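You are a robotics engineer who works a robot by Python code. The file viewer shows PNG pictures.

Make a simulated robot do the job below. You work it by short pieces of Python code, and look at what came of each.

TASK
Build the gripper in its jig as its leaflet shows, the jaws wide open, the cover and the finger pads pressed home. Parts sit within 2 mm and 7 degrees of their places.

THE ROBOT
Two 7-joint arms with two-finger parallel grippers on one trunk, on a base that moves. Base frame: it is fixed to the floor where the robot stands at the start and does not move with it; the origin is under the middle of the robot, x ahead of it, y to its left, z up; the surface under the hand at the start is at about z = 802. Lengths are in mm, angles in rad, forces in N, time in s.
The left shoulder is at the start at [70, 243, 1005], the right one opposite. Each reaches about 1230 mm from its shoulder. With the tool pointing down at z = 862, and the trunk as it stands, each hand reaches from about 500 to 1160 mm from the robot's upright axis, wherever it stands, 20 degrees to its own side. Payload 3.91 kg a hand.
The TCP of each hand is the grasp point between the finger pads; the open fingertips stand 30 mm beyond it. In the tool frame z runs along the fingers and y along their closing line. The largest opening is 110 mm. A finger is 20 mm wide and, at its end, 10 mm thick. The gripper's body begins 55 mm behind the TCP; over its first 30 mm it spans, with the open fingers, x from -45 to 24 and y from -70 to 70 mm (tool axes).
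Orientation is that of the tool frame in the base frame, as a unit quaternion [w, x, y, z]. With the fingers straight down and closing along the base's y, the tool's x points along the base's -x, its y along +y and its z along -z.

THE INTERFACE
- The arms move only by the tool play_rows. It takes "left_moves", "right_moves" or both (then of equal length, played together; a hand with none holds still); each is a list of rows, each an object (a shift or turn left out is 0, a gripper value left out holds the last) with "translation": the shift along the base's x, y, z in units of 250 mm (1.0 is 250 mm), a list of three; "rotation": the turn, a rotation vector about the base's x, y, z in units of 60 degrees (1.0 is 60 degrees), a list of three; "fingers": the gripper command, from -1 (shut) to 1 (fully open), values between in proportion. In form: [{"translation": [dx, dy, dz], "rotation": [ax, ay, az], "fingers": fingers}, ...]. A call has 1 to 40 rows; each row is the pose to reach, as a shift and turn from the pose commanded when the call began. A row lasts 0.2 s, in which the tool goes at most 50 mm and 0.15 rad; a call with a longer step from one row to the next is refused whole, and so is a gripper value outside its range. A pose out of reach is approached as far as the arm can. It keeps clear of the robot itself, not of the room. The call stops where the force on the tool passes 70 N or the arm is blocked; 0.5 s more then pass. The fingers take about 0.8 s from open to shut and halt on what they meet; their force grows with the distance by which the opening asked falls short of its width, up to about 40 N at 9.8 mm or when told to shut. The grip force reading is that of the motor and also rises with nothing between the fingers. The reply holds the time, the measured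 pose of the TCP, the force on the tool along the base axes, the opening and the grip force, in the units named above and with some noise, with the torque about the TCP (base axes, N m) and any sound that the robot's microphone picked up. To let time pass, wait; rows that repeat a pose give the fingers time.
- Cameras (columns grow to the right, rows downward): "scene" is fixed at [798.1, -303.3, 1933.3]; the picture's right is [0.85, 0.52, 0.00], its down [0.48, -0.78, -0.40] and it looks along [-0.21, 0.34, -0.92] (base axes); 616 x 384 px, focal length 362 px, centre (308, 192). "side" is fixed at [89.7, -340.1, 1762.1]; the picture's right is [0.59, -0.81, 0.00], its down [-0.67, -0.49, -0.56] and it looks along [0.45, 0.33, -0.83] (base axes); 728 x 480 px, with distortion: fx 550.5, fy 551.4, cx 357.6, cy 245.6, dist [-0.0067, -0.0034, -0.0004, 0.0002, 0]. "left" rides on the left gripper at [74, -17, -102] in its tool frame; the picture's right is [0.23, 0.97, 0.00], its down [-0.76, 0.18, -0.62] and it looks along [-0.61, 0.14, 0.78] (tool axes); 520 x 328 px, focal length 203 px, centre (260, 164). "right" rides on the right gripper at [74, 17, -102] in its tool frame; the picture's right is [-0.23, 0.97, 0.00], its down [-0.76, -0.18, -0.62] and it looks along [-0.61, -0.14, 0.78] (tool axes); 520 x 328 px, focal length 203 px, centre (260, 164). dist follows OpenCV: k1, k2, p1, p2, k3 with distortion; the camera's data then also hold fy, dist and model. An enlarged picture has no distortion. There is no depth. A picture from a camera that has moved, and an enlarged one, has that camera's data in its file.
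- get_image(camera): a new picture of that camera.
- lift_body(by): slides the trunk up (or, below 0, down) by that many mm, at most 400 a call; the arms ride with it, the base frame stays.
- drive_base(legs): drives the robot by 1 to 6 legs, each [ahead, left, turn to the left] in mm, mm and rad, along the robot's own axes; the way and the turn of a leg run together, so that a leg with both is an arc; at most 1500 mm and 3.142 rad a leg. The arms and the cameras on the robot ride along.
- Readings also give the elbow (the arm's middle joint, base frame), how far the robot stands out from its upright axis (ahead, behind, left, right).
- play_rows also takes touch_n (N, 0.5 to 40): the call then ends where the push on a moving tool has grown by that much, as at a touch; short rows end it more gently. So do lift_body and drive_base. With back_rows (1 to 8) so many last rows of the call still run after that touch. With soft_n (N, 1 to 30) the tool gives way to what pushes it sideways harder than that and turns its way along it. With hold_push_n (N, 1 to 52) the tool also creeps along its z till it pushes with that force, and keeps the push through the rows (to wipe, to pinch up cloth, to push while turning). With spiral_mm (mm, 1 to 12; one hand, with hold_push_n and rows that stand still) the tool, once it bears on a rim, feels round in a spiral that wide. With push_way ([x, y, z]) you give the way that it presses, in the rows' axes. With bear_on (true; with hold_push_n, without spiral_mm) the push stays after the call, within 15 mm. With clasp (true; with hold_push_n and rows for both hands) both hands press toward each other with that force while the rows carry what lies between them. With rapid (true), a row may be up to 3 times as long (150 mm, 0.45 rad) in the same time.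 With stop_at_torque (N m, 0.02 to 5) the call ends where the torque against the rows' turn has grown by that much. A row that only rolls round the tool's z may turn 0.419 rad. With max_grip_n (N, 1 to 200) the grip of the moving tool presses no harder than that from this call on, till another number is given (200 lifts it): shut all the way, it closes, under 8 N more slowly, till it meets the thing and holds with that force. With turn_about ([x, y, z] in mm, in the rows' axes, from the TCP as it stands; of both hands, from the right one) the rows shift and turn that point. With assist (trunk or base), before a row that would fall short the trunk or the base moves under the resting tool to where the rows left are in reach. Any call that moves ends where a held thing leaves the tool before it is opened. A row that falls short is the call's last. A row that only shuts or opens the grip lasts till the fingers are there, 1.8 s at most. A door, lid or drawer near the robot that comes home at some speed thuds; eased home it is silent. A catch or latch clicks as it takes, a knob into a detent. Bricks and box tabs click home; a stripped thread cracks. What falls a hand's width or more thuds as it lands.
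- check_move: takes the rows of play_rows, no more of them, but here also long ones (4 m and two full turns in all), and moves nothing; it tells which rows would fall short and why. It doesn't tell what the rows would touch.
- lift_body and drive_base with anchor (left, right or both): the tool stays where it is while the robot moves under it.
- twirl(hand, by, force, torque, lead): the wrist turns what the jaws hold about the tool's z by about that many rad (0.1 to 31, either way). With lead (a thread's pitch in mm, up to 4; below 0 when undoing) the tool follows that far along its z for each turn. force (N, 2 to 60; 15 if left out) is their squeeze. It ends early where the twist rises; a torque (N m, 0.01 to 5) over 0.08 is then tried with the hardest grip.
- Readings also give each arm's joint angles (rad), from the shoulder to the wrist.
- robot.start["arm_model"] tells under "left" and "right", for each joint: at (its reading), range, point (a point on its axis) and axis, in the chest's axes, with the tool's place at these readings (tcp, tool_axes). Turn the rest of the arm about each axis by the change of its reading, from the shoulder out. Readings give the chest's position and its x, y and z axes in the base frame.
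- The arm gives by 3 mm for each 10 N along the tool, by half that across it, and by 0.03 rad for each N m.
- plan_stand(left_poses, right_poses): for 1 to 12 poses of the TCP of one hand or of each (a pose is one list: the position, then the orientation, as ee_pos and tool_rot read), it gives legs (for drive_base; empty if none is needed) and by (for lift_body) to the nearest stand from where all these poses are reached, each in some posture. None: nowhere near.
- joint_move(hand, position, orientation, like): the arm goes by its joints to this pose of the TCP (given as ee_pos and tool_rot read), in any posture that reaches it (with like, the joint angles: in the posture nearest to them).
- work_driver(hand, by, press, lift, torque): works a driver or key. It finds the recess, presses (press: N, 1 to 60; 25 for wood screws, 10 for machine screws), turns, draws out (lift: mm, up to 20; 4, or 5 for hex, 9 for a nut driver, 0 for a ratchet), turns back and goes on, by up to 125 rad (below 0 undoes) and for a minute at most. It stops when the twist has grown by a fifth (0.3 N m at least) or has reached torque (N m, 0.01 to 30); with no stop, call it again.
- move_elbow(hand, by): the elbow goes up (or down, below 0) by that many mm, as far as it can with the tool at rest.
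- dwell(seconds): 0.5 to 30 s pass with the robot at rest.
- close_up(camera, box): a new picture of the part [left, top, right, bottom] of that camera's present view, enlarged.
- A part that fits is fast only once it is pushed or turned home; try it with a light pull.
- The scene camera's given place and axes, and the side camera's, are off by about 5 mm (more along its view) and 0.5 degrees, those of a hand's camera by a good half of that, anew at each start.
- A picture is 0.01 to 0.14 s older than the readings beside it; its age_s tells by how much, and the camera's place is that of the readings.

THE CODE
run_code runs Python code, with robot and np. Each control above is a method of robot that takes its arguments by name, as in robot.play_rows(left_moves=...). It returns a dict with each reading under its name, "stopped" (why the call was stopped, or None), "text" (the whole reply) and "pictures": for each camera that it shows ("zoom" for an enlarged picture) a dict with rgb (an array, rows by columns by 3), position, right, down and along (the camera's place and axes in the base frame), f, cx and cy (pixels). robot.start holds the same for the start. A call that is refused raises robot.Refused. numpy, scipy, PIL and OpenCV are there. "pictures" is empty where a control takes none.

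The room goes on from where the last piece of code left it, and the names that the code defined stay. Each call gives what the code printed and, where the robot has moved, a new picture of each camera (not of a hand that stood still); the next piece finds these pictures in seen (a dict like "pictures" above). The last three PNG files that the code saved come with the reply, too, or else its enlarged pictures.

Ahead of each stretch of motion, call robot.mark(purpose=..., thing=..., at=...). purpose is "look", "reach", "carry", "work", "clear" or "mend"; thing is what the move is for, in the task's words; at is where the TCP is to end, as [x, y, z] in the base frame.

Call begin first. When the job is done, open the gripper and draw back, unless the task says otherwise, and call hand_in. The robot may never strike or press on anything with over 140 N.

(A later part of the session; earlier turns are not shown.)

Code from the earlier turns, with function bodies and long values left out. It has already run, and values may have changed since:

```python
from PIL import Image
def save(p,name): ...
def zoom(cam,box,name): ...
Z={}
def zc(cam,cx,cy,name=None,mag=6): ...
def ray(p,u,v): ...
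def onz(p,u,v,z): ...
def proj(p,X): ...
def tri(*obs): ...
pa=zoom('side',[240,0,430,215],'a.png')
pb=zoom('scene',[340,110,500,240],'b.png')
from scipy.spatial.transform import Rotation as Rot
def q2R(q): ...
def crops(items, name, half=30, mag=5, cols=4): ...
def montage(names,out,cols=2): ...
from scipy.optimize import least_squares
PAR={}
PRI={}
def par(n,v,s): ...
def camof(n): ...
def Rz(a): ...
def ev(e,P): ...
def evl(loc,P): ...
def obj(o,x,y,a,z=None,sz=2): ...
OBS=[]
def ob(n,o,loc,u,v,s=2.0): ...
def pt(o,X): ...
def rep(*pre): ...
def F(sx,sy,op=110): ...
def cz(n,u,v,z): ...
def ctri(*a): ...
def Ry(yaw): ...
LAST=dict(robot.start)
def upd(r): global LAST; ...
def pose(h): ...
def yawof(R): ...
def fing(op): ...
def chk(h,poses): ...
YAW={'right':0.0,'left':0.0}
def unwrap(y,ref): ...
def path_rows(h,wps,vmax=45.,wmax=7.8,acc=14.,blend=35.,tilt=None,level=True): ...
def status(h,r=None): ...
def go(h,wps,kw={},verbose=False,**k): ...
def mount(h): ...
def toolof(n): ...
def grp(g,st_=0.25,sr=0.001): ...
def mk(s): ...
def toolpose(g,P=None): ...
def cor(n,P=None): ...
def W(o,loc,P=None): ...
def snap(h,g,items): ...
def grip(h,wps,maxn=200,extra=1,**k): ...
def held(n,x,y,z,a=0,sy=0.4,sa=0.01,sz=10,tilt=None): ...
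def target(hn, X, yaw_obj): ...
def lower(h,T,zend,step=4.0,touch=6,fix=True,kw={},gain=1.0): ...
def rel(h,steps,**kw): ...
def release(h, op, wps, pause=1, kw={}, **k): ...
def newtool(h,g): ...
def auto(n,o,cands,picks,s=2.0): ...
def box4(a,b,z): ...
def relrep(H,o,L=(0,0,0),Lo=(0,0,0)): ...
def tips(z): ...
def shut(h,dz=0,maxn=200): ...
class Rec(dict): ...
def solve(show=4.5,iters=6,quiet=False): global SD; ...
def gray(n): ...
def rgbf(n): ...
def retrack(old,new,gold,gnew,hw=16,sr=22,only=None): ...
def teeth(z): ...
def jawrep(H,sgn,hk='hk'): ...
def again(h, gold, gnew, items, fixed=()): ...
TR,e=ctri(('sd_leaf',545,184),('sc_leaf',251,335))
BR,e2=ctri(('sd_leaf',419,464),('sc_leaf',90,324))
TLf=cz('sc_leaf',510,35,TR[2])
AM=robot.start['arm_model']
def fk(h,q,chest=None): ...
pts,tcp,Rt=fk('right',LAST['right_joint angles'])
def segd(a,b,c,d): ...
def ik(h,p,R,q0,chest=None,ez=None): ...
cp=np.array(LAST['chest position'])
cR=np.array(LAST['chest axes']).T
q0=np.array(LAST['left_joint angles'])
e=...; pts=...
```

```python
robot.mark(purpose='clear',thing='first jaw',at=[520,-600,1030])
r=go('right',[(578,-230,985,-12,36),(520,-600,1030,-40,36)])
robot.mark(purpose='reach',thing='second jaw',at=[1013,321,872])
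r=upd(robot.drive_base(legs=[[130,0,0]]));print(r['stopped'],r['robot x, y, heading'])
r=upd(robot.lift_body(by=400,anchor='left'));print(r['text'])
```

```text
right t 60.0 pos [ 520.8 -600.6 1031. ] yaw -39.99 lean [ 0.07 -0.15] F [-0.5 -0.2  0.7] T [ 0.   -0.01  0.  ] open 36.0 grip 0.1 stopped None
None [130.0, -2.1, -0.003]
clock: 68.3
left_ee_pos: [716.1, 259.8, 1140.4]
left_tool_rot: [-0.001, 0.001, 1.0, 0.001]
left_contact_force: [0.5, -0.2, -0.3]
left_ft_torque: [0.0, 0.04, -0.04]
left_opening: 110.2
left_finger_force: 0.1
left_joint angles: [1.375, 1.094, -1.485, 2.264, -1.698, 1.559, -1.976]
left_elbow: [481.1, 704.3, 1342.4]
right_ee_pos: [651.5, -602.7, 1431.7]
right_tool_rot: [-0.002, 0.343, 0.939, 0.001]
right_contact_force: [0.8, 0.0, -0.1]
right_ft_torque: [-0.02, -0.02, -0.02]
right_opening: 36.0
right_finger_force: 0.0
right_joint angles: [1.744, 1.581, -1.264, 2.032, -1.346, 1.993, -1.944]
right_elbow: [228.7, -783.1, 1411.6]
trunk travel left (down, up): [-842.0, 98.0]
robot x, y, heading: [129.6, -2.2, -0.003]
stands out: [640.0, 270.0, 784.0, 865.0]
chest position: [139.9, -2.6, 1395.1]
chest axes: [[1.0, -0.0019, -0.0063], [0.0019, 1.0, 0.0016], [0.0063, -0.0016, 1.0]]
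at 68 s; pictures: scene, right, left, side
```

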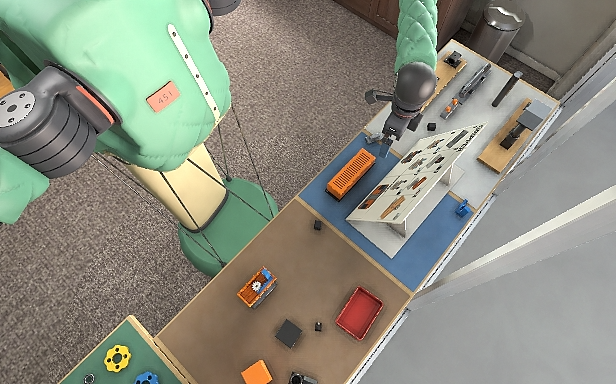

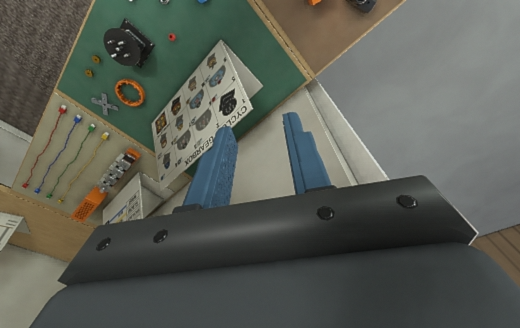

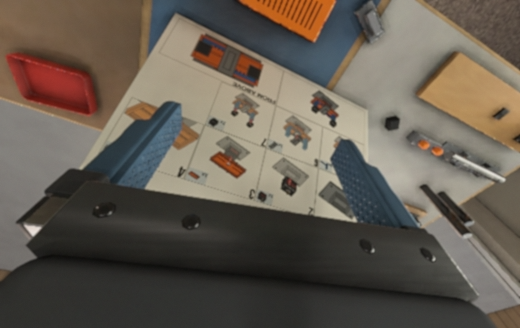

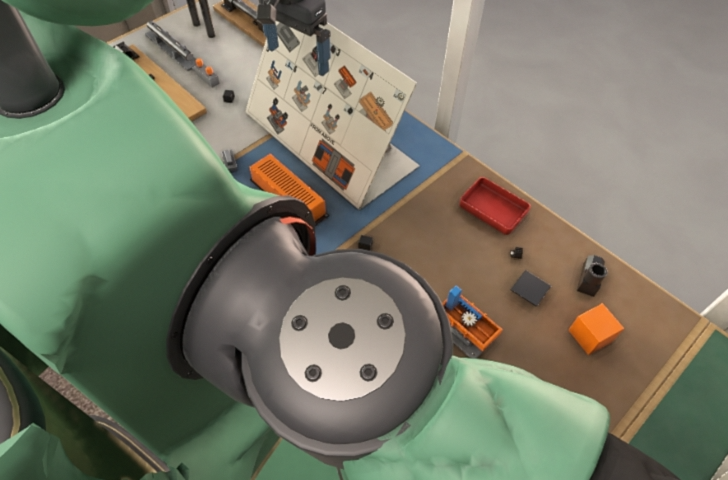

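```python
zc('side',278,78,'sd_p5');zc('scene',258,288,'sc_23')
snap('left','L23',[('l_23c',370,24,6),('l_23p',392,122,6)])
montage(['l_23c','l_23p'],'m.png');save(Z['sd_p5'],'a.png');save(Z['sc_23'],'b.png')
```

```text
at 68 s; pictures: m.png, a.png, b.png
```

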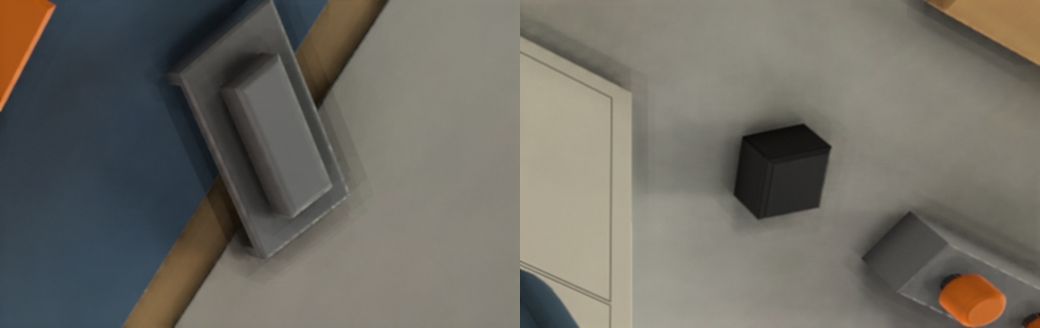

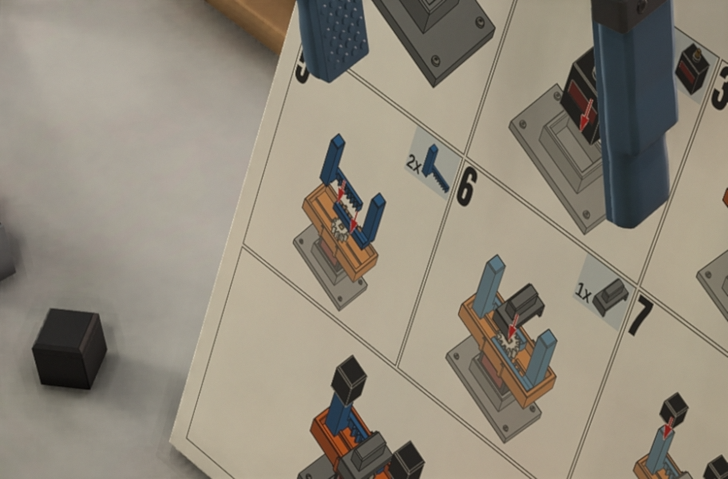

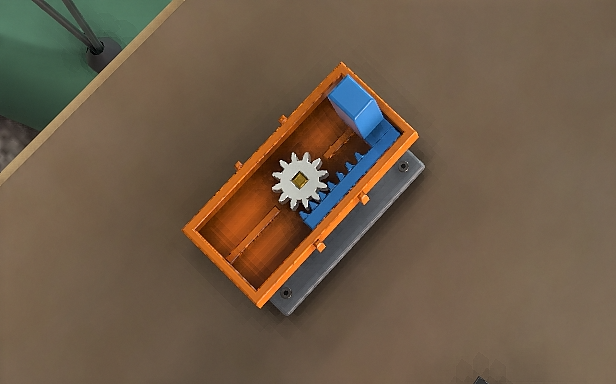

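```python
def clearance():
    pts,tcp,Rt=fk('left',LAST['left_joint angles']);p,R=pose('left')
    w=p-190*R[:,2];e=np.array(LAST['left_elbow'])
    print('elbow',e,'forearm to leaflet edge %.0f'%segd(w,e,TR,TLf)[0],'joints',LAST['left_joint angles'],'chest',LAST['chest position'])
r=go('left',[(1028,318,1150,-11.7,40),(1026,319,985,-11.7,40)],blend=70)
clearance()
snap('left','L24',[('l_24j',270,75,5)])
```

```text
left t 72.5 pos [1023.4  319.5  986.5] yaw -11.48 lean [-0. -0.] F [-0.2 -0.1  0.6] T [-0.04  0.    0.  ] open 39.8 grip 0.0 stopped None
elbow [ 602.2  586.6 1277.3] forearm to leaflet edge 136 joints [1.283, 0.764, -1.515, 1.401, -1.756, 1.386, -2.691] chest [142.5, -2.9, 1394.2]
at 73 s; pictures: scene, left, side, l_24j.png
```

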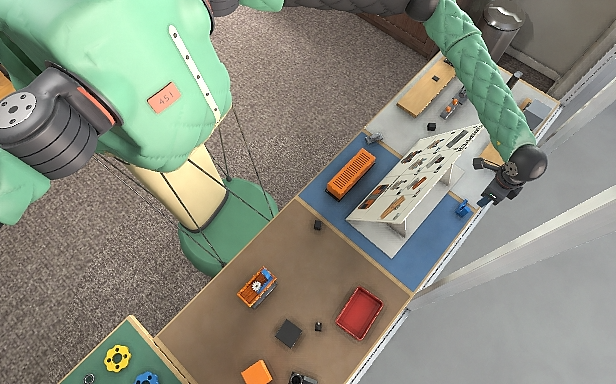

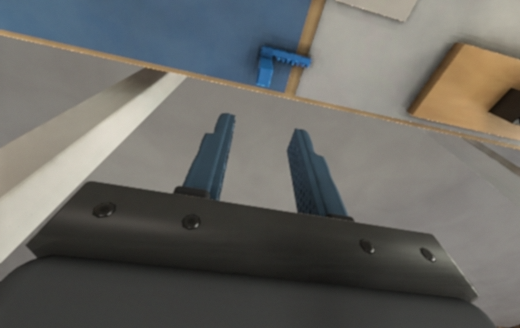

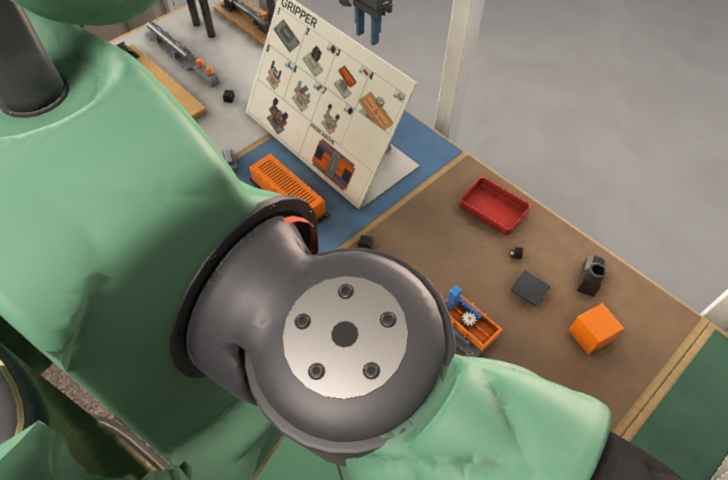

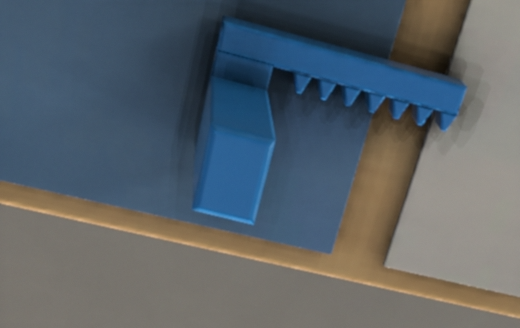

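```python
zc('scene',485,190,'sc_24')
r=upd(robot.move_elbow(hand='left',by=190));print(r['stopped']);status('left');clearance()
obj('j2',1012.6,321.4,78.3)
auto('sc_jaw2','j2',box4('p_l','p_w','p_h'),[(329,183),(356,204),(342,221),(315,200)],3);ob('sc_jaw2','j2','(-p_l,k_o,0)',259,222);ob('sc_jaw2','j2','(-p_l,-p_w,0)',302,256);ob('sc_jaw2','j2','(k_e,k_o,k_h)',325,143)
for L in ('(-p_l,k_o,0)','(-p_l,k_o,k_h)','(k_e,k_o,0)','(k_e,k_o,k_h)','(-p_l,-p_w,p_h)','(p_l,-p_w,p_h)'): print(L,proj(cor('l_24j'),W('j2',L)))
```

```text
None
left t 74.7 pos [1023.7  319.9  986.3] yaw -11.48 lean [-0. -0.] F [-0.1 -0.9  0.5] T [-0.04 -0.01  0.03] open 39.8 grip 0.1 stopped None
elbow [ 658.2  525.2 1473.6] forearm to leaflet edge 167 joints [1.789, 0.597, -2.405, 1.396, -1.206, 0.918, -2.74] chest [143.0, -3.7, 1400.0]
(-p_l,k_o,0) [[223.15  13.15]]
(-p_l,k_o,k_h) [[223.3   18.44]]
(k_e,k_o,0) [[461.54  78.94]]
(k_e,k_o,k_h) [[467.43  85.62]]
(-p_l,-p_w,p_h) [[191.17 208.64]]
(p_l,-p_w,p_h) [[252.63 223.8 ]]
at 75 s; pictures: scene, side, sc_24.png
```

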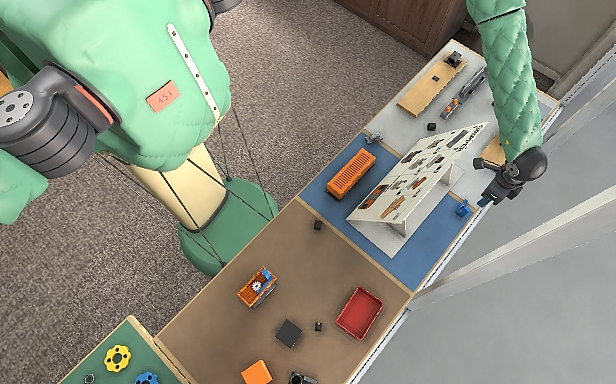

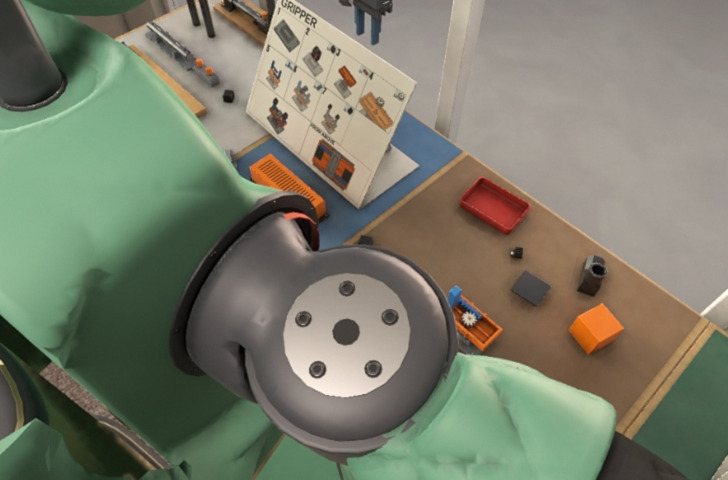

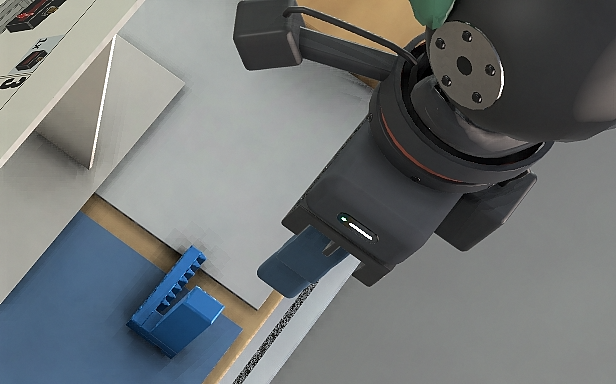

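```python
ob('l_24j','j2','(-p_l,k_o,0)',225,17,3);ob('l_24j','j2','(k_e,k_o,k_h)',467,86,3);ob('l_24j','j2','(-p_l,-p_w,p_h)',192,210,3);ob('l_24j','j2','(p_l,-p_w,p_h)',254,225,3);ob('l_24j','j2','(p_l,p_w,p_h)',275,141,3)
solve(show=5.5);rep('j2','left')
J2=W('j2',(0,0,0));A2=np.degrees(PAR['j2_a'])
r=go('left',[(1023,320,940,A2-90,38),(J2[0]+1,J2[1],902,A2-90,36)],acc=10,blend=20)
clearance()
snap('left','L25',[('l_25j',275,105,5),('l_25f',262,135,4)]);zc('scene',485,180,'sc_25',mag=4)
```

```text
rms 1.0
j2_x=1012.84±0.70  j2_y=321.61±0.66  j2_a=78.32±0.59
left_t0=-1.56±0.40  left_r0=0.05±0.14  left_t1=-1.43±0.47  left_r1=-0.19±0.12  left_t2=6.47±0.54  left_r2=-0.24±0.10
left t 76.6 pos [1015.5  322.3  902.5] yaw -11.71 lean [0.01 0.11] F [-0.5  0.7 -0.2] T [ 0.04  0.   -0.01] open 35.9 grip 0.1 stopped None
elbow [ 646.8  549.1 1369.2] forearm to leaflet edge 91 joints [1.55, 0.658, -2.155, 1.339, -1.435, 0.977, -2.7] chest [143.2, -3.3, 1400.3]
at 77 s; pictures: scene, left, side, l_25j.png, l_25f.png, sc_25.png
```

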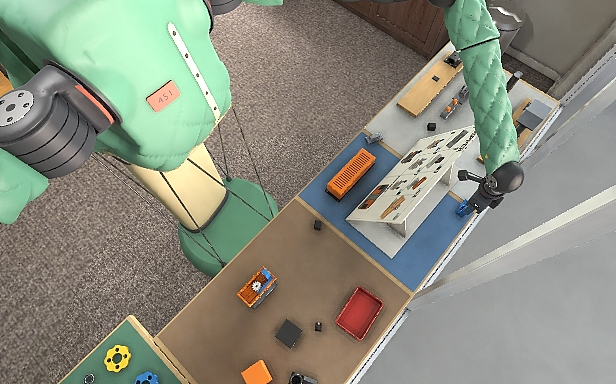

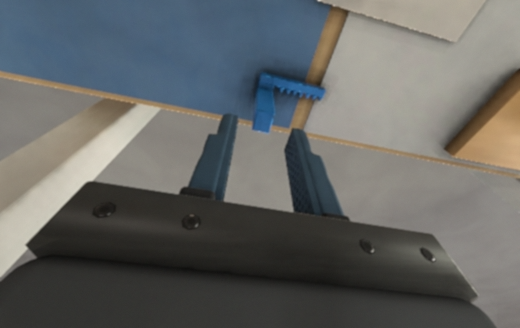

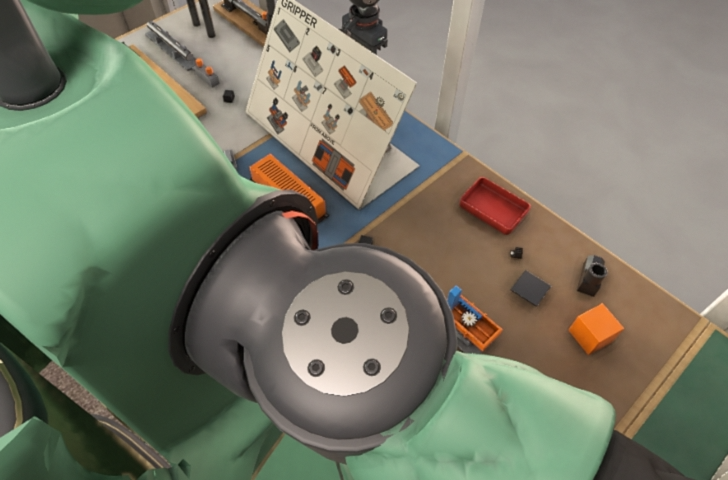

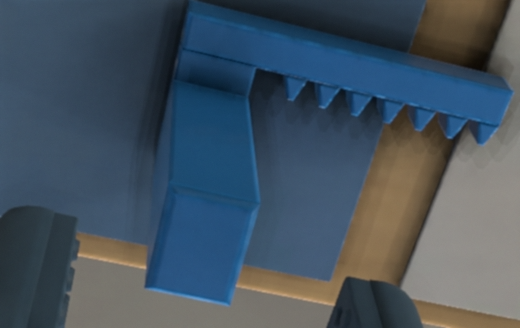

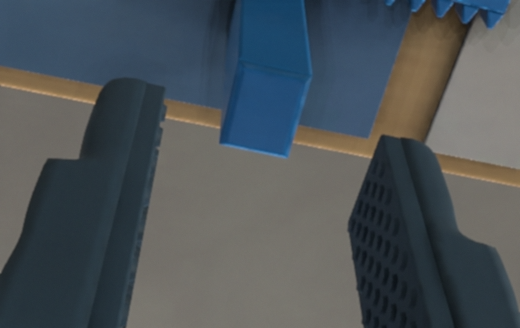

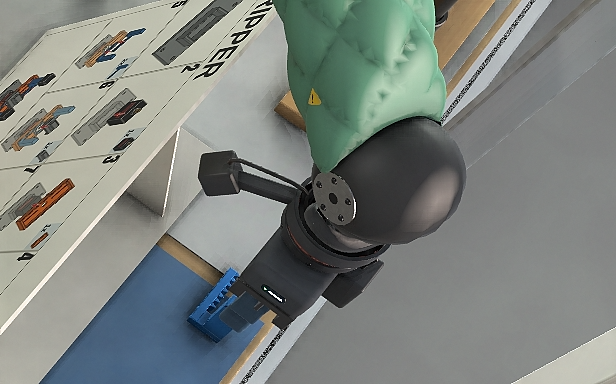

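```python
ob('l_25j','j2','(-p_l,-p_w,p_h)',145,288,2.5);ob('l_25j','j2','(p_l,-p_w,p_h)',231,305,2.5);ob('l_25j','j2','(k_e,k_o,k_h)',513,92,2.5);ob('l_25j','j2','(k_e,k_i,k_h)',500,126,2.5)
for L,uv in zip(teeth('k_h'),[(481,144),(450,138),(418,131),(387,123),(355,116),(323,108),(291,100)]): ob('l_25j','j2',L,*uv,2.5)
ob('l_25f','L25',F(1,-1,35.9),165,86);ob('l_25f','L25',F(1,1,35.9),382,134);ob('l_25f','L25',F(-1,1,35.9),348,226)
solve(show=5.5);rep('j2','left','L25')
J2=W('j2',(0,0,0));A2=np.degrees(PAR['j2_a']);t,R=toolpose('L25');p,_=pose('left');print(J2,t)
d=J2[:2]-t[:2]
r=grip('left',[(p[0]+d[0],p[1]+d[1],872,A2-90,30)],acc=8)
clearance()
snap('left','L26',[('l_26j',290,115,4.5)])
```

```text
rms 1.0
j2_x=1013.29±0.55  j2_y=322.21±0.48  j2_a=78.35±0.40
left_t0=-1.54±0.35  left_r0=0.03±0.14  left_t1=-1.54±0.45  left_r1=-0.19±0.11  left_t2=6.51±0.52  left_r2=-0.25±0.10
L25_t0=-0.43±0.46  L25_r0=-0.04±0.11  L25_t1=-0.52±0.45  L25_r1=0.02±0.11  L25_t2=-0.25±0.52  L25_r2=0.00±0.11
[1013.29  322.21  802.73] [1015.07  321.78  902.25]
left t 78.4 pos [1015.1  321.8  871.8] yaw -11.82 lean [ 0.1  -0.13] F [-0.3 -0.3  0.5] T [ 0.02  0.01 -0.02] open 12.6 grip 39.9 stopped None
elbow [ 653.3  539.2 1349. ] forearm to leaflet edge 69 joints [1.508, 0.639, -2.154, 1.299, -1.443, 0.956, -2.71] chest [143.2, -3.4, 1400.3]
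at 78 s; pictures: scene, left, side, l_26j.png
```

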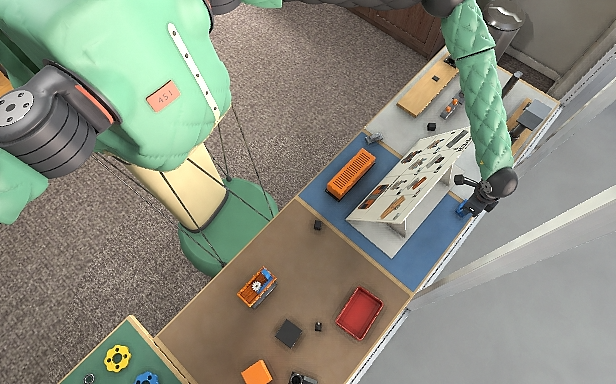

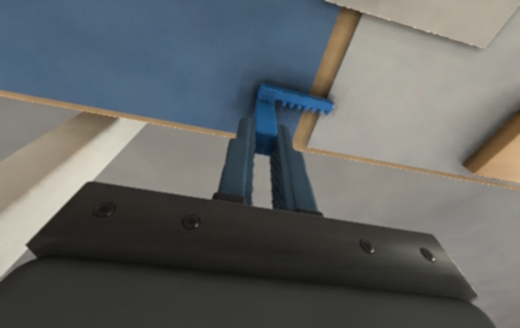

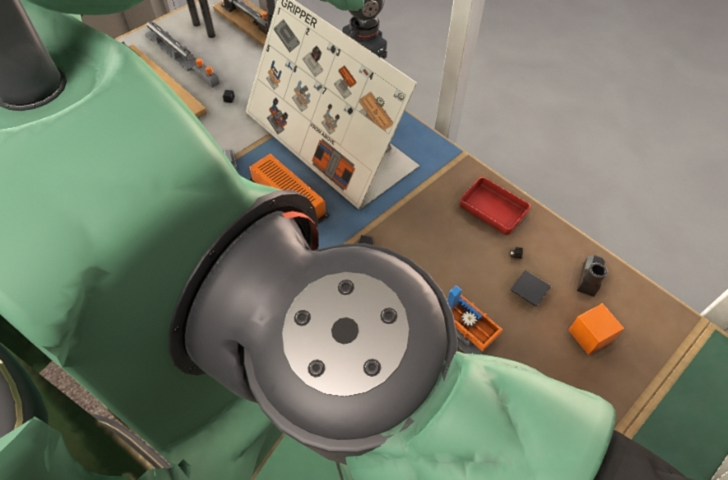

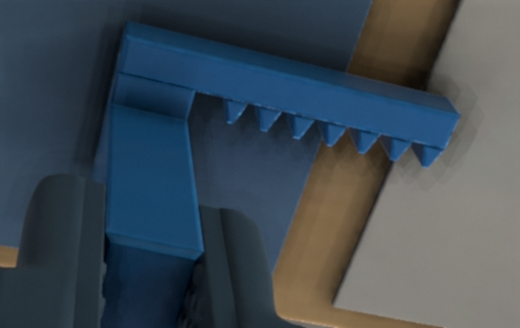

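```python
held('hj2',-1.5,0,802.7-871.8,a=90,sz=0.8,sa=0.02,tilt=0.01)
H='hj2@L26'
ob('l_26j',H,'(-p_l,k_o,0)',128,21,2.5);ob('l_26j',H,'(k_e,k_o,k_h)',460,115,2.5);ob('l_26j',H,'(k_e,k_i,k_h)',445,149,2.5);ob('l_26j',H,'(k_e,k_o,0)',447,98,2.5)
for L,uv in zip(teeth('k_h'),[(426,166),(394,160),(362,153),(330,146),(297,139),(264,131),(231,123)]): ob('l_26j',H,L,*uv,2.5)
solve(show=5.5);rep('hj2')
G=W('gj',(0,0,0));HA=PAR['hk_a']
X=G+Rz(HA)@[-42.85,0,0];X[2]=850.8
T=target('hj2',X,np.degrees(HA));print(T)
robot.mark(purpose='carry',thing='second jaw',at=[float(x) for x in T[:3]])
p,_=pose('left')
wp=[(p[0]+10,p[1]-2,960,YAW['left']),(p[0]+12,p[1]-4,1185,YAW['left']),(790,20,1185,T[3]),(T[0],T[1],1030,T[3]),(T[0],T[1],T[2]+17,T[3])]
rows,_=path_rows('left',wp,blend=45);print(len(rows),robot.check_move(left_moves=rows)['text'])
r=go('left',wp,blend=45);clearance()
snap('left','L27',[('l_27a',300,105,3)]);zc('side',465,320,'sd_27');zc('scene',258,288,'sc_27')
```

```text
rms 0.99
hj2_x=-1.02±0.46  hj2_y=0.11±0.26  hj2_z=-69.29±0.64  hj2_a=90.20±0.39  hj2_r0=-0.07±0.28  hj2_r1=-0.10±0.56
[ 568.25 -273.13  920.09  -10.69]
29 every row is in reach
left t 85.2 pos [ 567.1 -272.5  936.5] yaw -10.67 lean [-0.11  0.01] F [-1.  -0.3 -0.6] T [ 0.   -0.03 -0.04] open 12.6 grip 40.1 stopped None
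elbow [ 732.8  118.8 1405. ] forearm to leaflet edge 307 joints [1.621, -0.171, -2.143, 1.878, -1.728, 1.002, -1.243] chest [141.0, -8.7, 1398.8]
at 85 s; pictures: scene, left, side, l_27a.png, sd_27.png, sc_27.png
```

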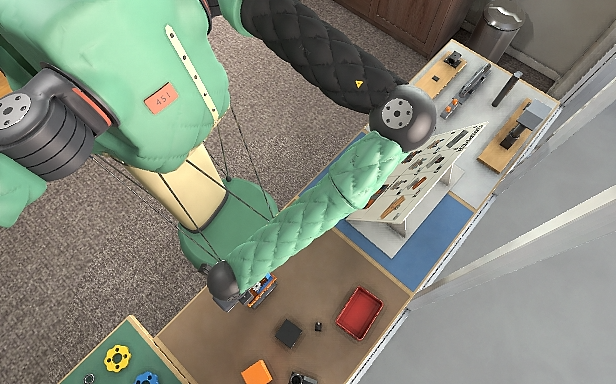

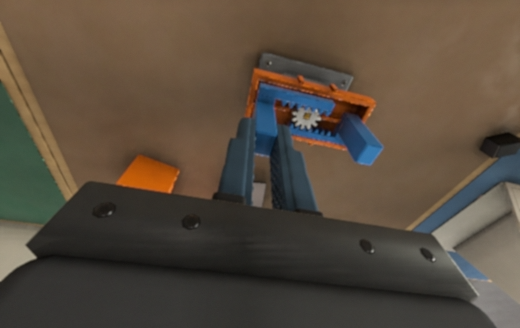

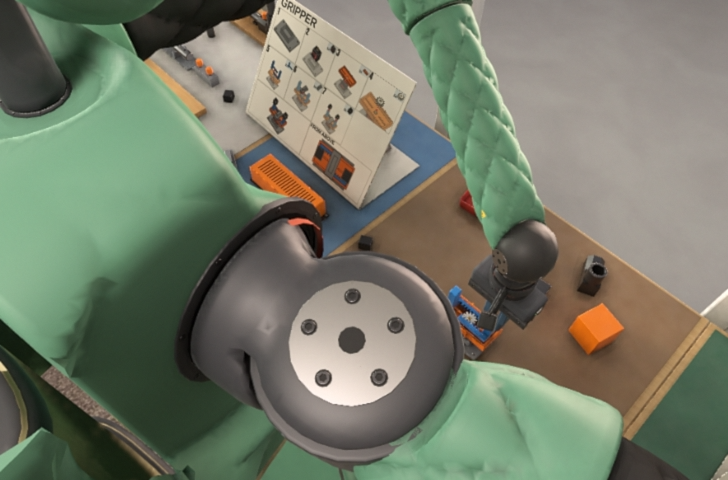

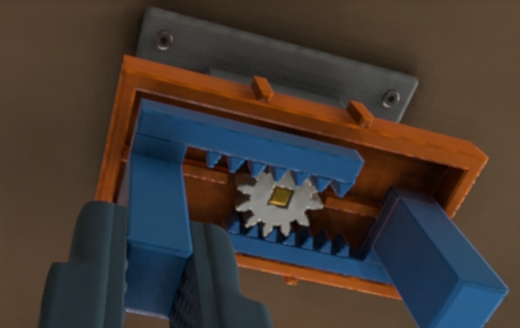

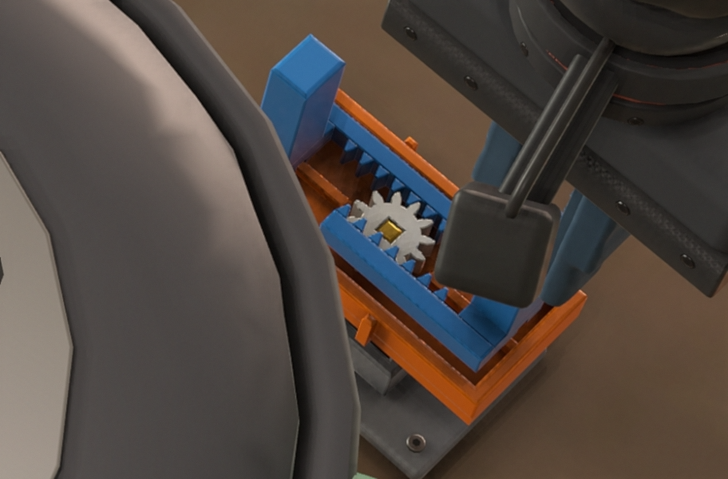

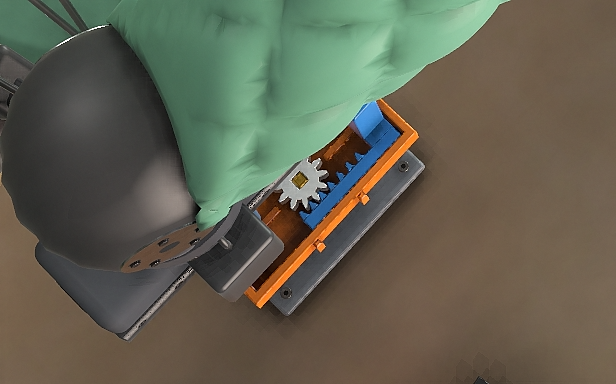

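```python
V27=[('l_27b',280,80,6),('l_27c',340,100,6),('l_27d',300,115,6)]
snap('left','L27',V27)
```

```text
at 85 s; pictures: l_27b.png, l_27c.png, l_27d.png
```

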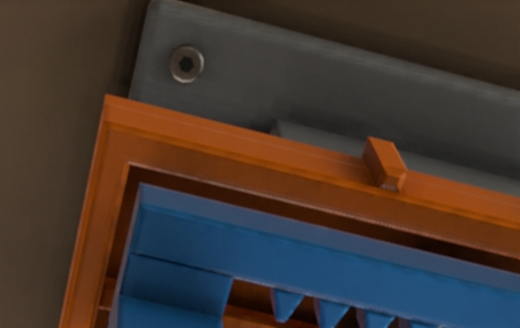

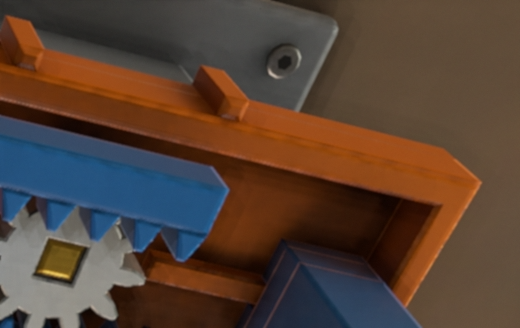

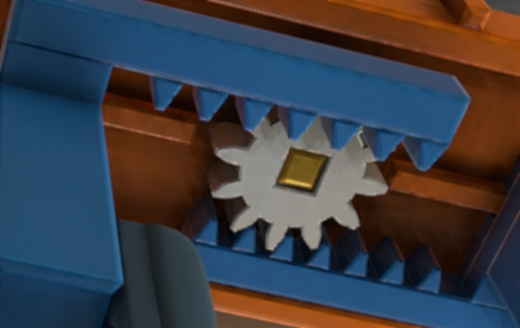

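```python
H='hj2@L27'
obj('gk',575.0,-230.6,-10,850.8,0.7);PRI['gk_x']=(575.0,0.4);PRI['gk_y']=(-230.6,0.4)
ob('l_27b','jig','(-j_sx,j_sy,j_sh)',186,64);ob('l_27b','hk','(-h_l,h_w,h_b)',105,94,2.5);ob('l_27b','hk','(-h_li,h_wi,h_h)',129,162,3);ob('l_27b',H,'(-p_l,k_o,0)',139,182,2.5)
ob('l_27c','jig','(j_sx,j_sy,j_sh)',284,62);ob('l_27c','hk','(h_l,h_w,h_b)',443,149,3);ob('l_27c','hk','(h_l,h_w,h_h)',481,184,2.5);ob('l_27c','hk','(h_li,h_wi,h_h)',439,207,3)
ob('l_27c',H,'(k_e,k_o,k_h)',229,188,2.5);ob('l_27c',H,'(k_e,k_o,0)',213,166,2.5)
auto('l_27d','gk',box4('g_q','g_q','g_h'),[(331,155),(317,196),(275,187)],2.5)
auto('l_27d','gk',tips('g_h'),[(387,189),(358,227),(313,248),(270,249),(232,229),(213,195),(217,153)],2.5)
for L,uv in zip(teeth('k_h'),[(422,170),(380,161),(338,150),(294,140),(250,130),(205,121),(161,110)]): ob('l_27d',H,L,*uv,2.5)
auto('sd_27','gk',tips('g_h'),[(375,191),(396,191),(418,203),(432,221),(435,242),(425,263)],1.5)
auto('sc_27','gk',tips('g_h'),[(321,159),(328,173),(328,187),(321,200),(307,208),(293,209),(280,201)],1.5)
auto('sc_23','hk',box4('h_l','h_w','h_h'),[(341,61),(418,134),(257,307),(182,232)],1.5)
for L in ('(k_e,k_o,k_h)','(k_e,k_o,0)','(k_e,k_i,k_h)','(-p_l,k_o,k_h)','(-p_l,k_o,0)'): print(L,proj(cor('sd_27'),W(H,L)))
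solve(show=5.5);rep('left','hj2','L27','gk','hk')
def jawrep(H,hk='hk',g='gk'):
    HA=PAR[hk+'_a'];M=Rz(HA).T;C=W(hk,(0,0,0));G=W(g,(0,0,0))
    k=[M@(W(g,L)-C) for L in tips('g_h')];k=max(k,key=lambda v:v[1]);print('near tooth tip',k[:2],'gear',(M@(G-C))[:2],'floor',PAR[hk+'_z']+PAR['h_f'],'rim',PAR[hk+'_z']+PAR['h_h'])
    for nm,L in (('post',(0,0,0)),('rack back outer','(-p_l,k_o,0)'),('rack end outer','(k_e,k_o,0)'),('gap','(k_t-9.425,k_i,0)')):
        X=W(H,L);print(nm,(M@(X-C))[:2],'z %.2f'%X[2])
jawrep(H)
for L in ('(k_e,k_o,k_h)','(k_e,k_o,0)','(k_e,k_i,k_h)','(-p_l,k_o,k_h)','(-p_l,k_o,0)'): print(L,proj(cor('sd_27'),W(H,L)))
crops([('sd_27',*proj(cor('sd_27'),W(H,L))[0]) for L in ('(k_e,k_o,k_h)','(k_e,k_i,k_h)','(-p_l,k_o,k_h)','(-p_l,k_o,0)')],'c.png',half=25,mag=5)
```

```text
(k_e,k_o,k_h) [[319.8  225.82]]
(k_e,k_o,0) [[316.01 237.83]]
(k_e,k_i,k_h) [[334.14 212.31]]
(-p_l,k_o,k_h) [[479.84 363.18]]
(-p_l,k_o,0) [[474.85 374.56]]
res ('sd_12', 'hj', '(-1*h_l,1*h_w,h_h)', 477, 402) [1.48 5.31]
rms 1.0
left_t0=-1.62±0.33  left_r0=-0.02±0.13  left_t1=-1.59±0.42  left_r1=-0.16±0.11  left_t2=6.53±0.45  left_r2=-0.23±0.09
hj2_x=-0.94±0.40  hj2_y=0.09±0.22  hj2_z=-69.14±0.59  hj2_a=90.22±0.27  hj2_r0=-0.10±0.27  hj2_r1=-0.14±0.55
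L27_t0=0.44±0.33  L27_r0=0.03±0.10  L27_t1=0.38±0.29  L27_r1=-0.05±0.11  L27_t2=-0.13±0.45  L27_r2=0.01±0.10
gk_x=575.00±0.23  gk_y=-230.56±0.20  gk_a=-10.76±0.55  gk_z=850.62±0.45
hk_x=575.20±0.20  hk_y=-230.76±0.19  hk_a=79.49±0.10  hk_z=837.18±0.52
near tooth tip [ 0.22 14.05] gear [0.16 0.23] floor 849.7880797013077 rim 859.1625454140764
post [-41.91   0.73] z 867.22
rack back outer [-48.85  21.68] z 867.12
rack end outer [12.48 21.76] z 867.07
gap [ 1.02 15.19] z 867.11
(k_e,k_o,k_h) [[319.6  223.58]]
(k_e,k_o,0) [[315.79 235.66]]
(k_e,k_i,k_h) [[333.96 210.02]]
(-p_l,k_o,k_h) [[479.67 360.8 ]]
(-p_l,k_o,0) [[474.65 372.24]]
at 85 s; pictures: c.png
```

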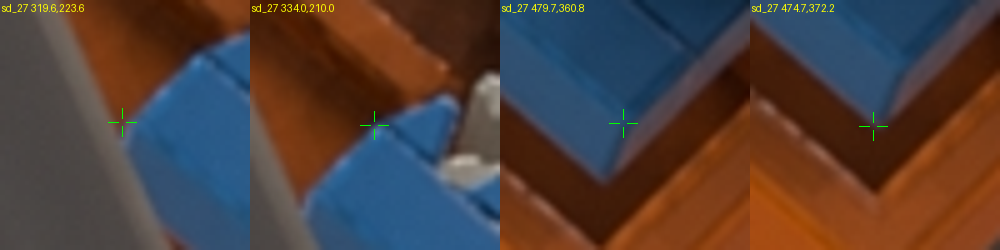

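```python
ob('sd_27',H,'(k_e,k_i,k_h)',335,210,1.5);ob('sd_27',H,'(-p_l,k_o,k_h)',479.5,360,1.5);ob('sd_27',H,'(-p_l,k_o,0)',475,371.5,1.5)
r=rel('left',[(0.45,-0.95,-3),(0.45,-0.95,-6)])
again('left','L27','L28',V27,[('sd_27',465,320)])
jawrep('hj2@L28')
```

```text
left t 86.3 pos [ 567.5 -274.6  931.7] yaw -10.67 lean [-0.11  0.01] F [ 0.1  0.3 -0.8] T [0.01 0.   0.03] open 12.6 grip 39.8 stopped None
[2, 5, 12, 8]
res ('sd_12', 'hj', '(-1*h_l,1*h_w,h_h)', 477, 402) [1.52 5.32]
res ('l_28c', 'hj2@L28', '(k_e,k_o,0)', 217.2248763293028, 171.74970161914825) [-3.7  -5.09]
rms 1.02
L28_t0=0.39±0.32  L28_r0=0.02±0.10  L28_t1=1.16±0.27  L28_r1=-0.02±0.11  L28_t2=-0.38±0.43  L28_r2=0.01±0.10
near tooth tip [ 0.24 14.03] gear [0.19 0.21] floor 849.7870302512212 rim 859.1706656553816
post [-42.96   0.04] z 862.22
rack back outer [-49.89  21.  ] z 862.15
rack end outer [11.39 21.08] z 862.01
gap [-0.09 14.54] z 862.06
at 86 s; pictures: scene, left, side, l_28c.png, l_28d.png, sd_28.png
```

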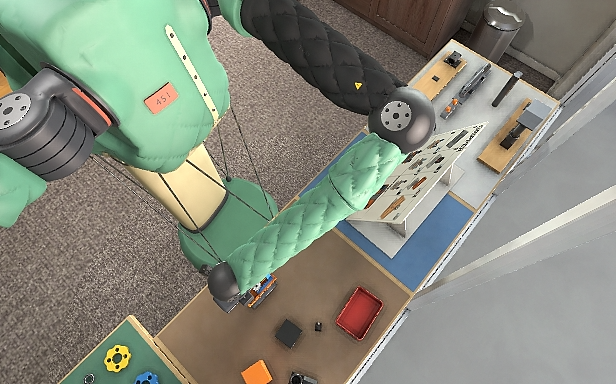

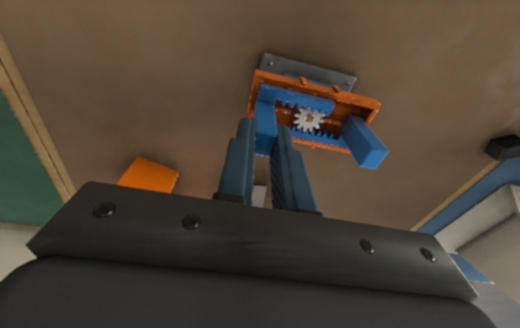

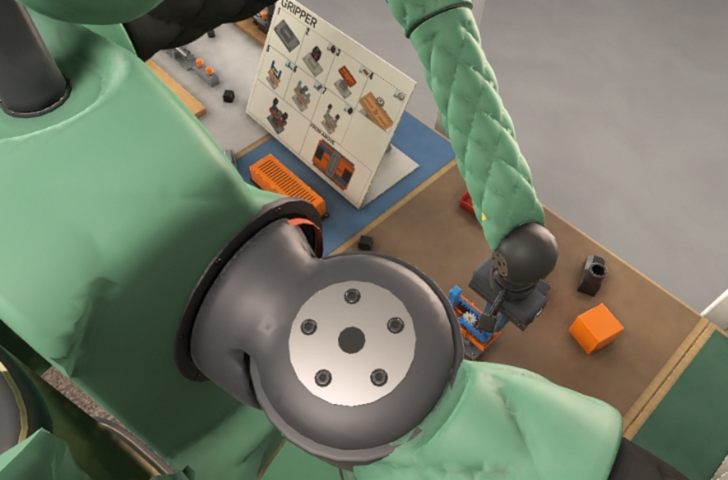

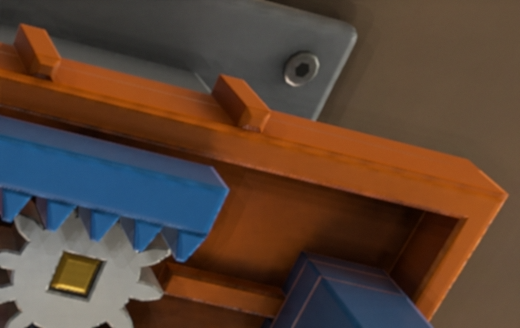

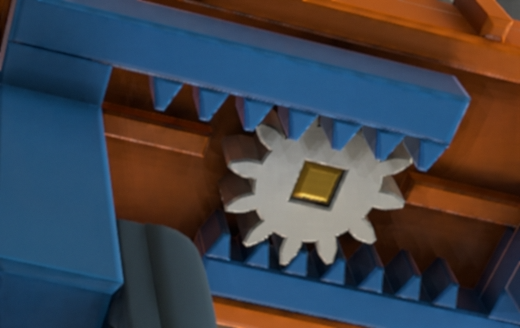

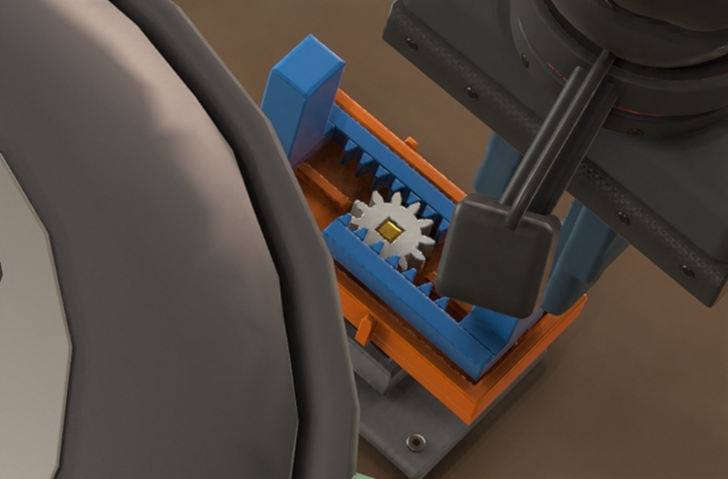

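```python
OBS[:]=[o for o in OBS if not (o[0]=='l_28c' and o[2]=='(k_e,k_o,0)')]
r=rel('left',[(0,0.1,-z) for z in (1.5,3,4.5,6,8,10,11.5,13,14.5,16)],touch_n=5)
V28=[(n.replace('27','28'),a,b,c) for n,a,b,c in V27]
again('left','L28','L29',V28,[('sd_28',465,320)])
jawrep('hj2@L29')
```

```text
left t 87.5 pos [ 566.5 -275.6  929.2] yaw -10.67 lean [-0.23  0.02] F [ 0.4  0.5 -0.5] T [-0.01 -0.01  0.  ] open 13.0 grip 40.2 stopped stopped in row 3 (left hand): the force on the tool changed by as much as was asked; the commanded pose now lies on the row's line, as far along as the tool got
[2, 4, 12, 8]
res ('sd_12', 'hj', '(-1*h_l,1*h_w,h_h)', 477, 402) [1.48 5.32]
res ('l_29b', 'hk', '(-h_l,h_w,h_b)', 119.79616171121597, 106.57043313980103) [0.74 5.98]
res ('l_29c', 'hj2@L29', '(k_e,k_o,k_h)', 235.3398255109787, 191.82223242521286) [-4.85 -2.6 ]
res ('sd_29', 'hj2@L29', '(k_e,k_i,k_h)', 328.7741542458534, 229.56227526068687) [ 6.06 -3.18]
rms 1.12
L29_t0=0.46±0.31  L29_r0=-0.03±0.10  L29_t1=1.26±0.26  L29_r1=0.01±0.11  L29_t2=-0.53±0.42  L29_r2=-0.03±0.10
near tooth tip [ 0.33 13.97] gear [0.28 0.16] floor 849.8971512795821 rim 859.288981772242
post [-43.77   0.44] z 859.34
rack back outer [-50.69  21.41] z 859.28
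rack end outer [10.55 21.52] z 858.92
gap [-0.94 15.01] z 859.01
at 88 s; pictures: scene, side, l_29c.png, l_29d.png, sd_29.png
```

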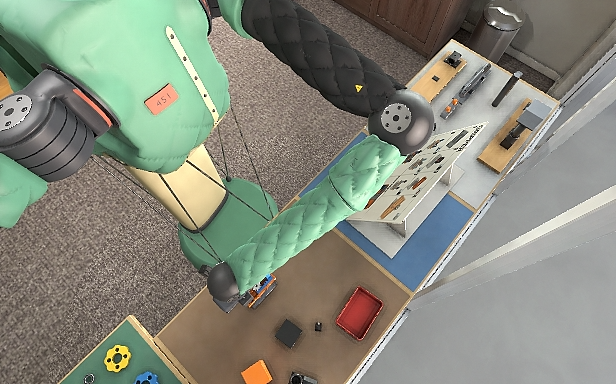

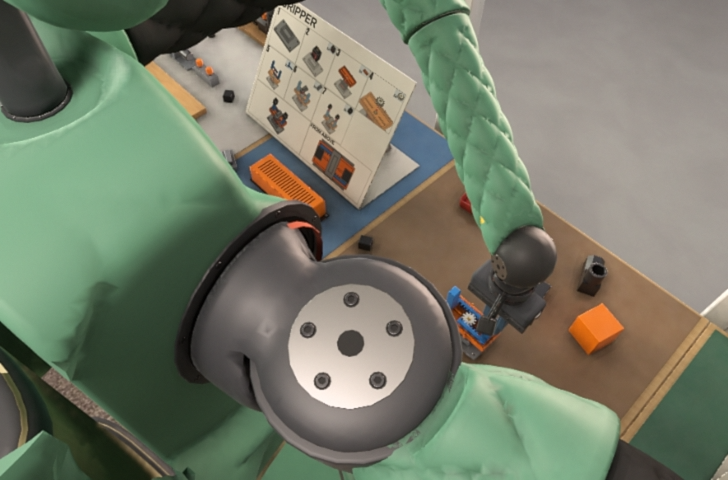

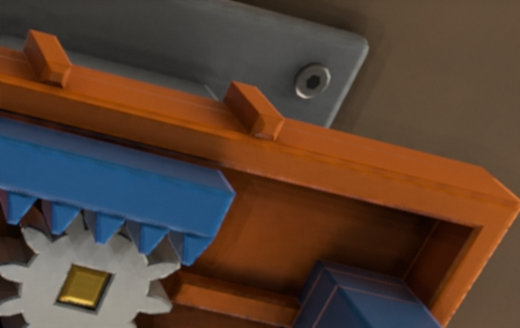

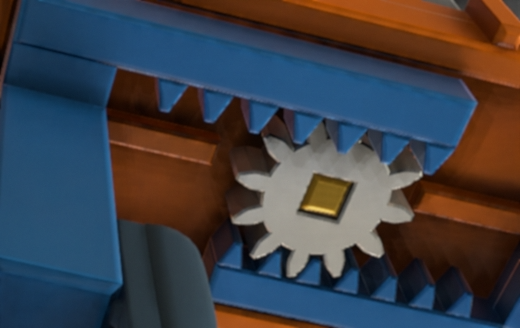

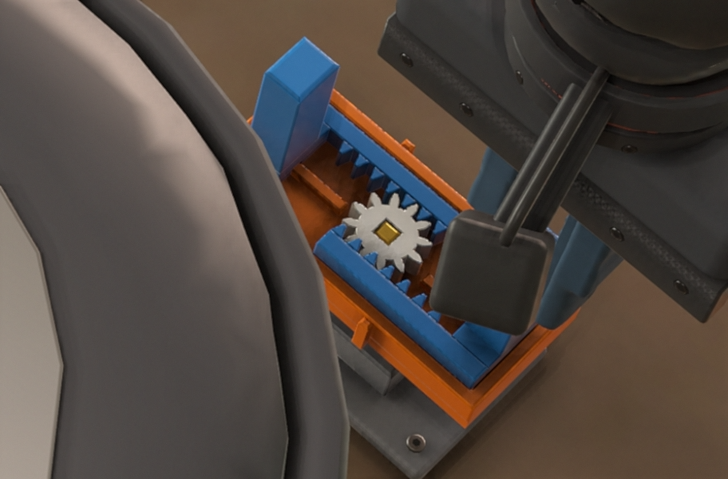

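```python
print(r['text'])
zc('scene',258,288,'sc_29')
snap('left','L29',[('l_29a',300,105,3)])
def blend(a,b,out,box=None,mag=2):
    A=gray(a);B=gray(b);im=np.dstack([A,B,B]).clip(0,255).astype(np.uint8);im=Image.fromarray(im)
    if box: im=im.crop(box)
    im.resize((im.width*mag,im.height*mag),Image.BICUBIC).save(out)
blend('sd_28','sd_29','a.png',(220,20,620,470));blend('sc_27','sc_29','b.png',(180,60,460,340),3)
save(Z['l_29a'],'c.png')
```

```text
clock: 87.5
left_ee_pos: [566.5, -275.6, 929.2]
left_tool_rot: [0.002, 0.093, 0.996, 0.0]
left_contact_force: [0.4, 0.5, -0.5]
left_ft_torque: [-0.01, -0.01, 0.0]
left_opening: 13.0
left_finger_force: 40.2
left_joint angles: [1.6, -0.169, -2.138, 1.869, -1.742, 1.016, -1.244]
left_elbow: [732.2, 120.5, 1391.2]
right_ee_pos: [651.7, -602.5, 1430.5]
right_tool_rot: [-0.002, 0.343, 0.939, 0.001]
right_contact_force: [0.3, 0.7, 0.7]
right_ft_torque: [-0.03, 0.0, 0.05]
right_opening: 36.0
right_finger_force: 0.1
right_joint angles: [1.759, 1.576, -1.272, 2.04, -1.34, 1.997, -1.929]
right_elbow: [228.3, -786.4, 1411.0]
left joints allow a turn about the tool's z of: [1.745, -4.887]
trunk travel left (down, up): [-842.0, 98.0]
robot x, y, heading: [129.6, -2.1, -0.003]
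stands out: [693.0, 270.0, 312.0, 873.0]
chest position: [141.1, -8.8, 1396.0]
chest axes: [[1.0, -0.0019, -0.0072], [0.0019, 1.0, 0.0068], [0.0071, -0.0068, 1.0]]
stopped in row 3 (left hand): the force on the tool changed by as much as was asked; the commanded pose now lies on the row's line, as far along as the tool got
at 88 s; pictures: a.png, b.png, c.png
```

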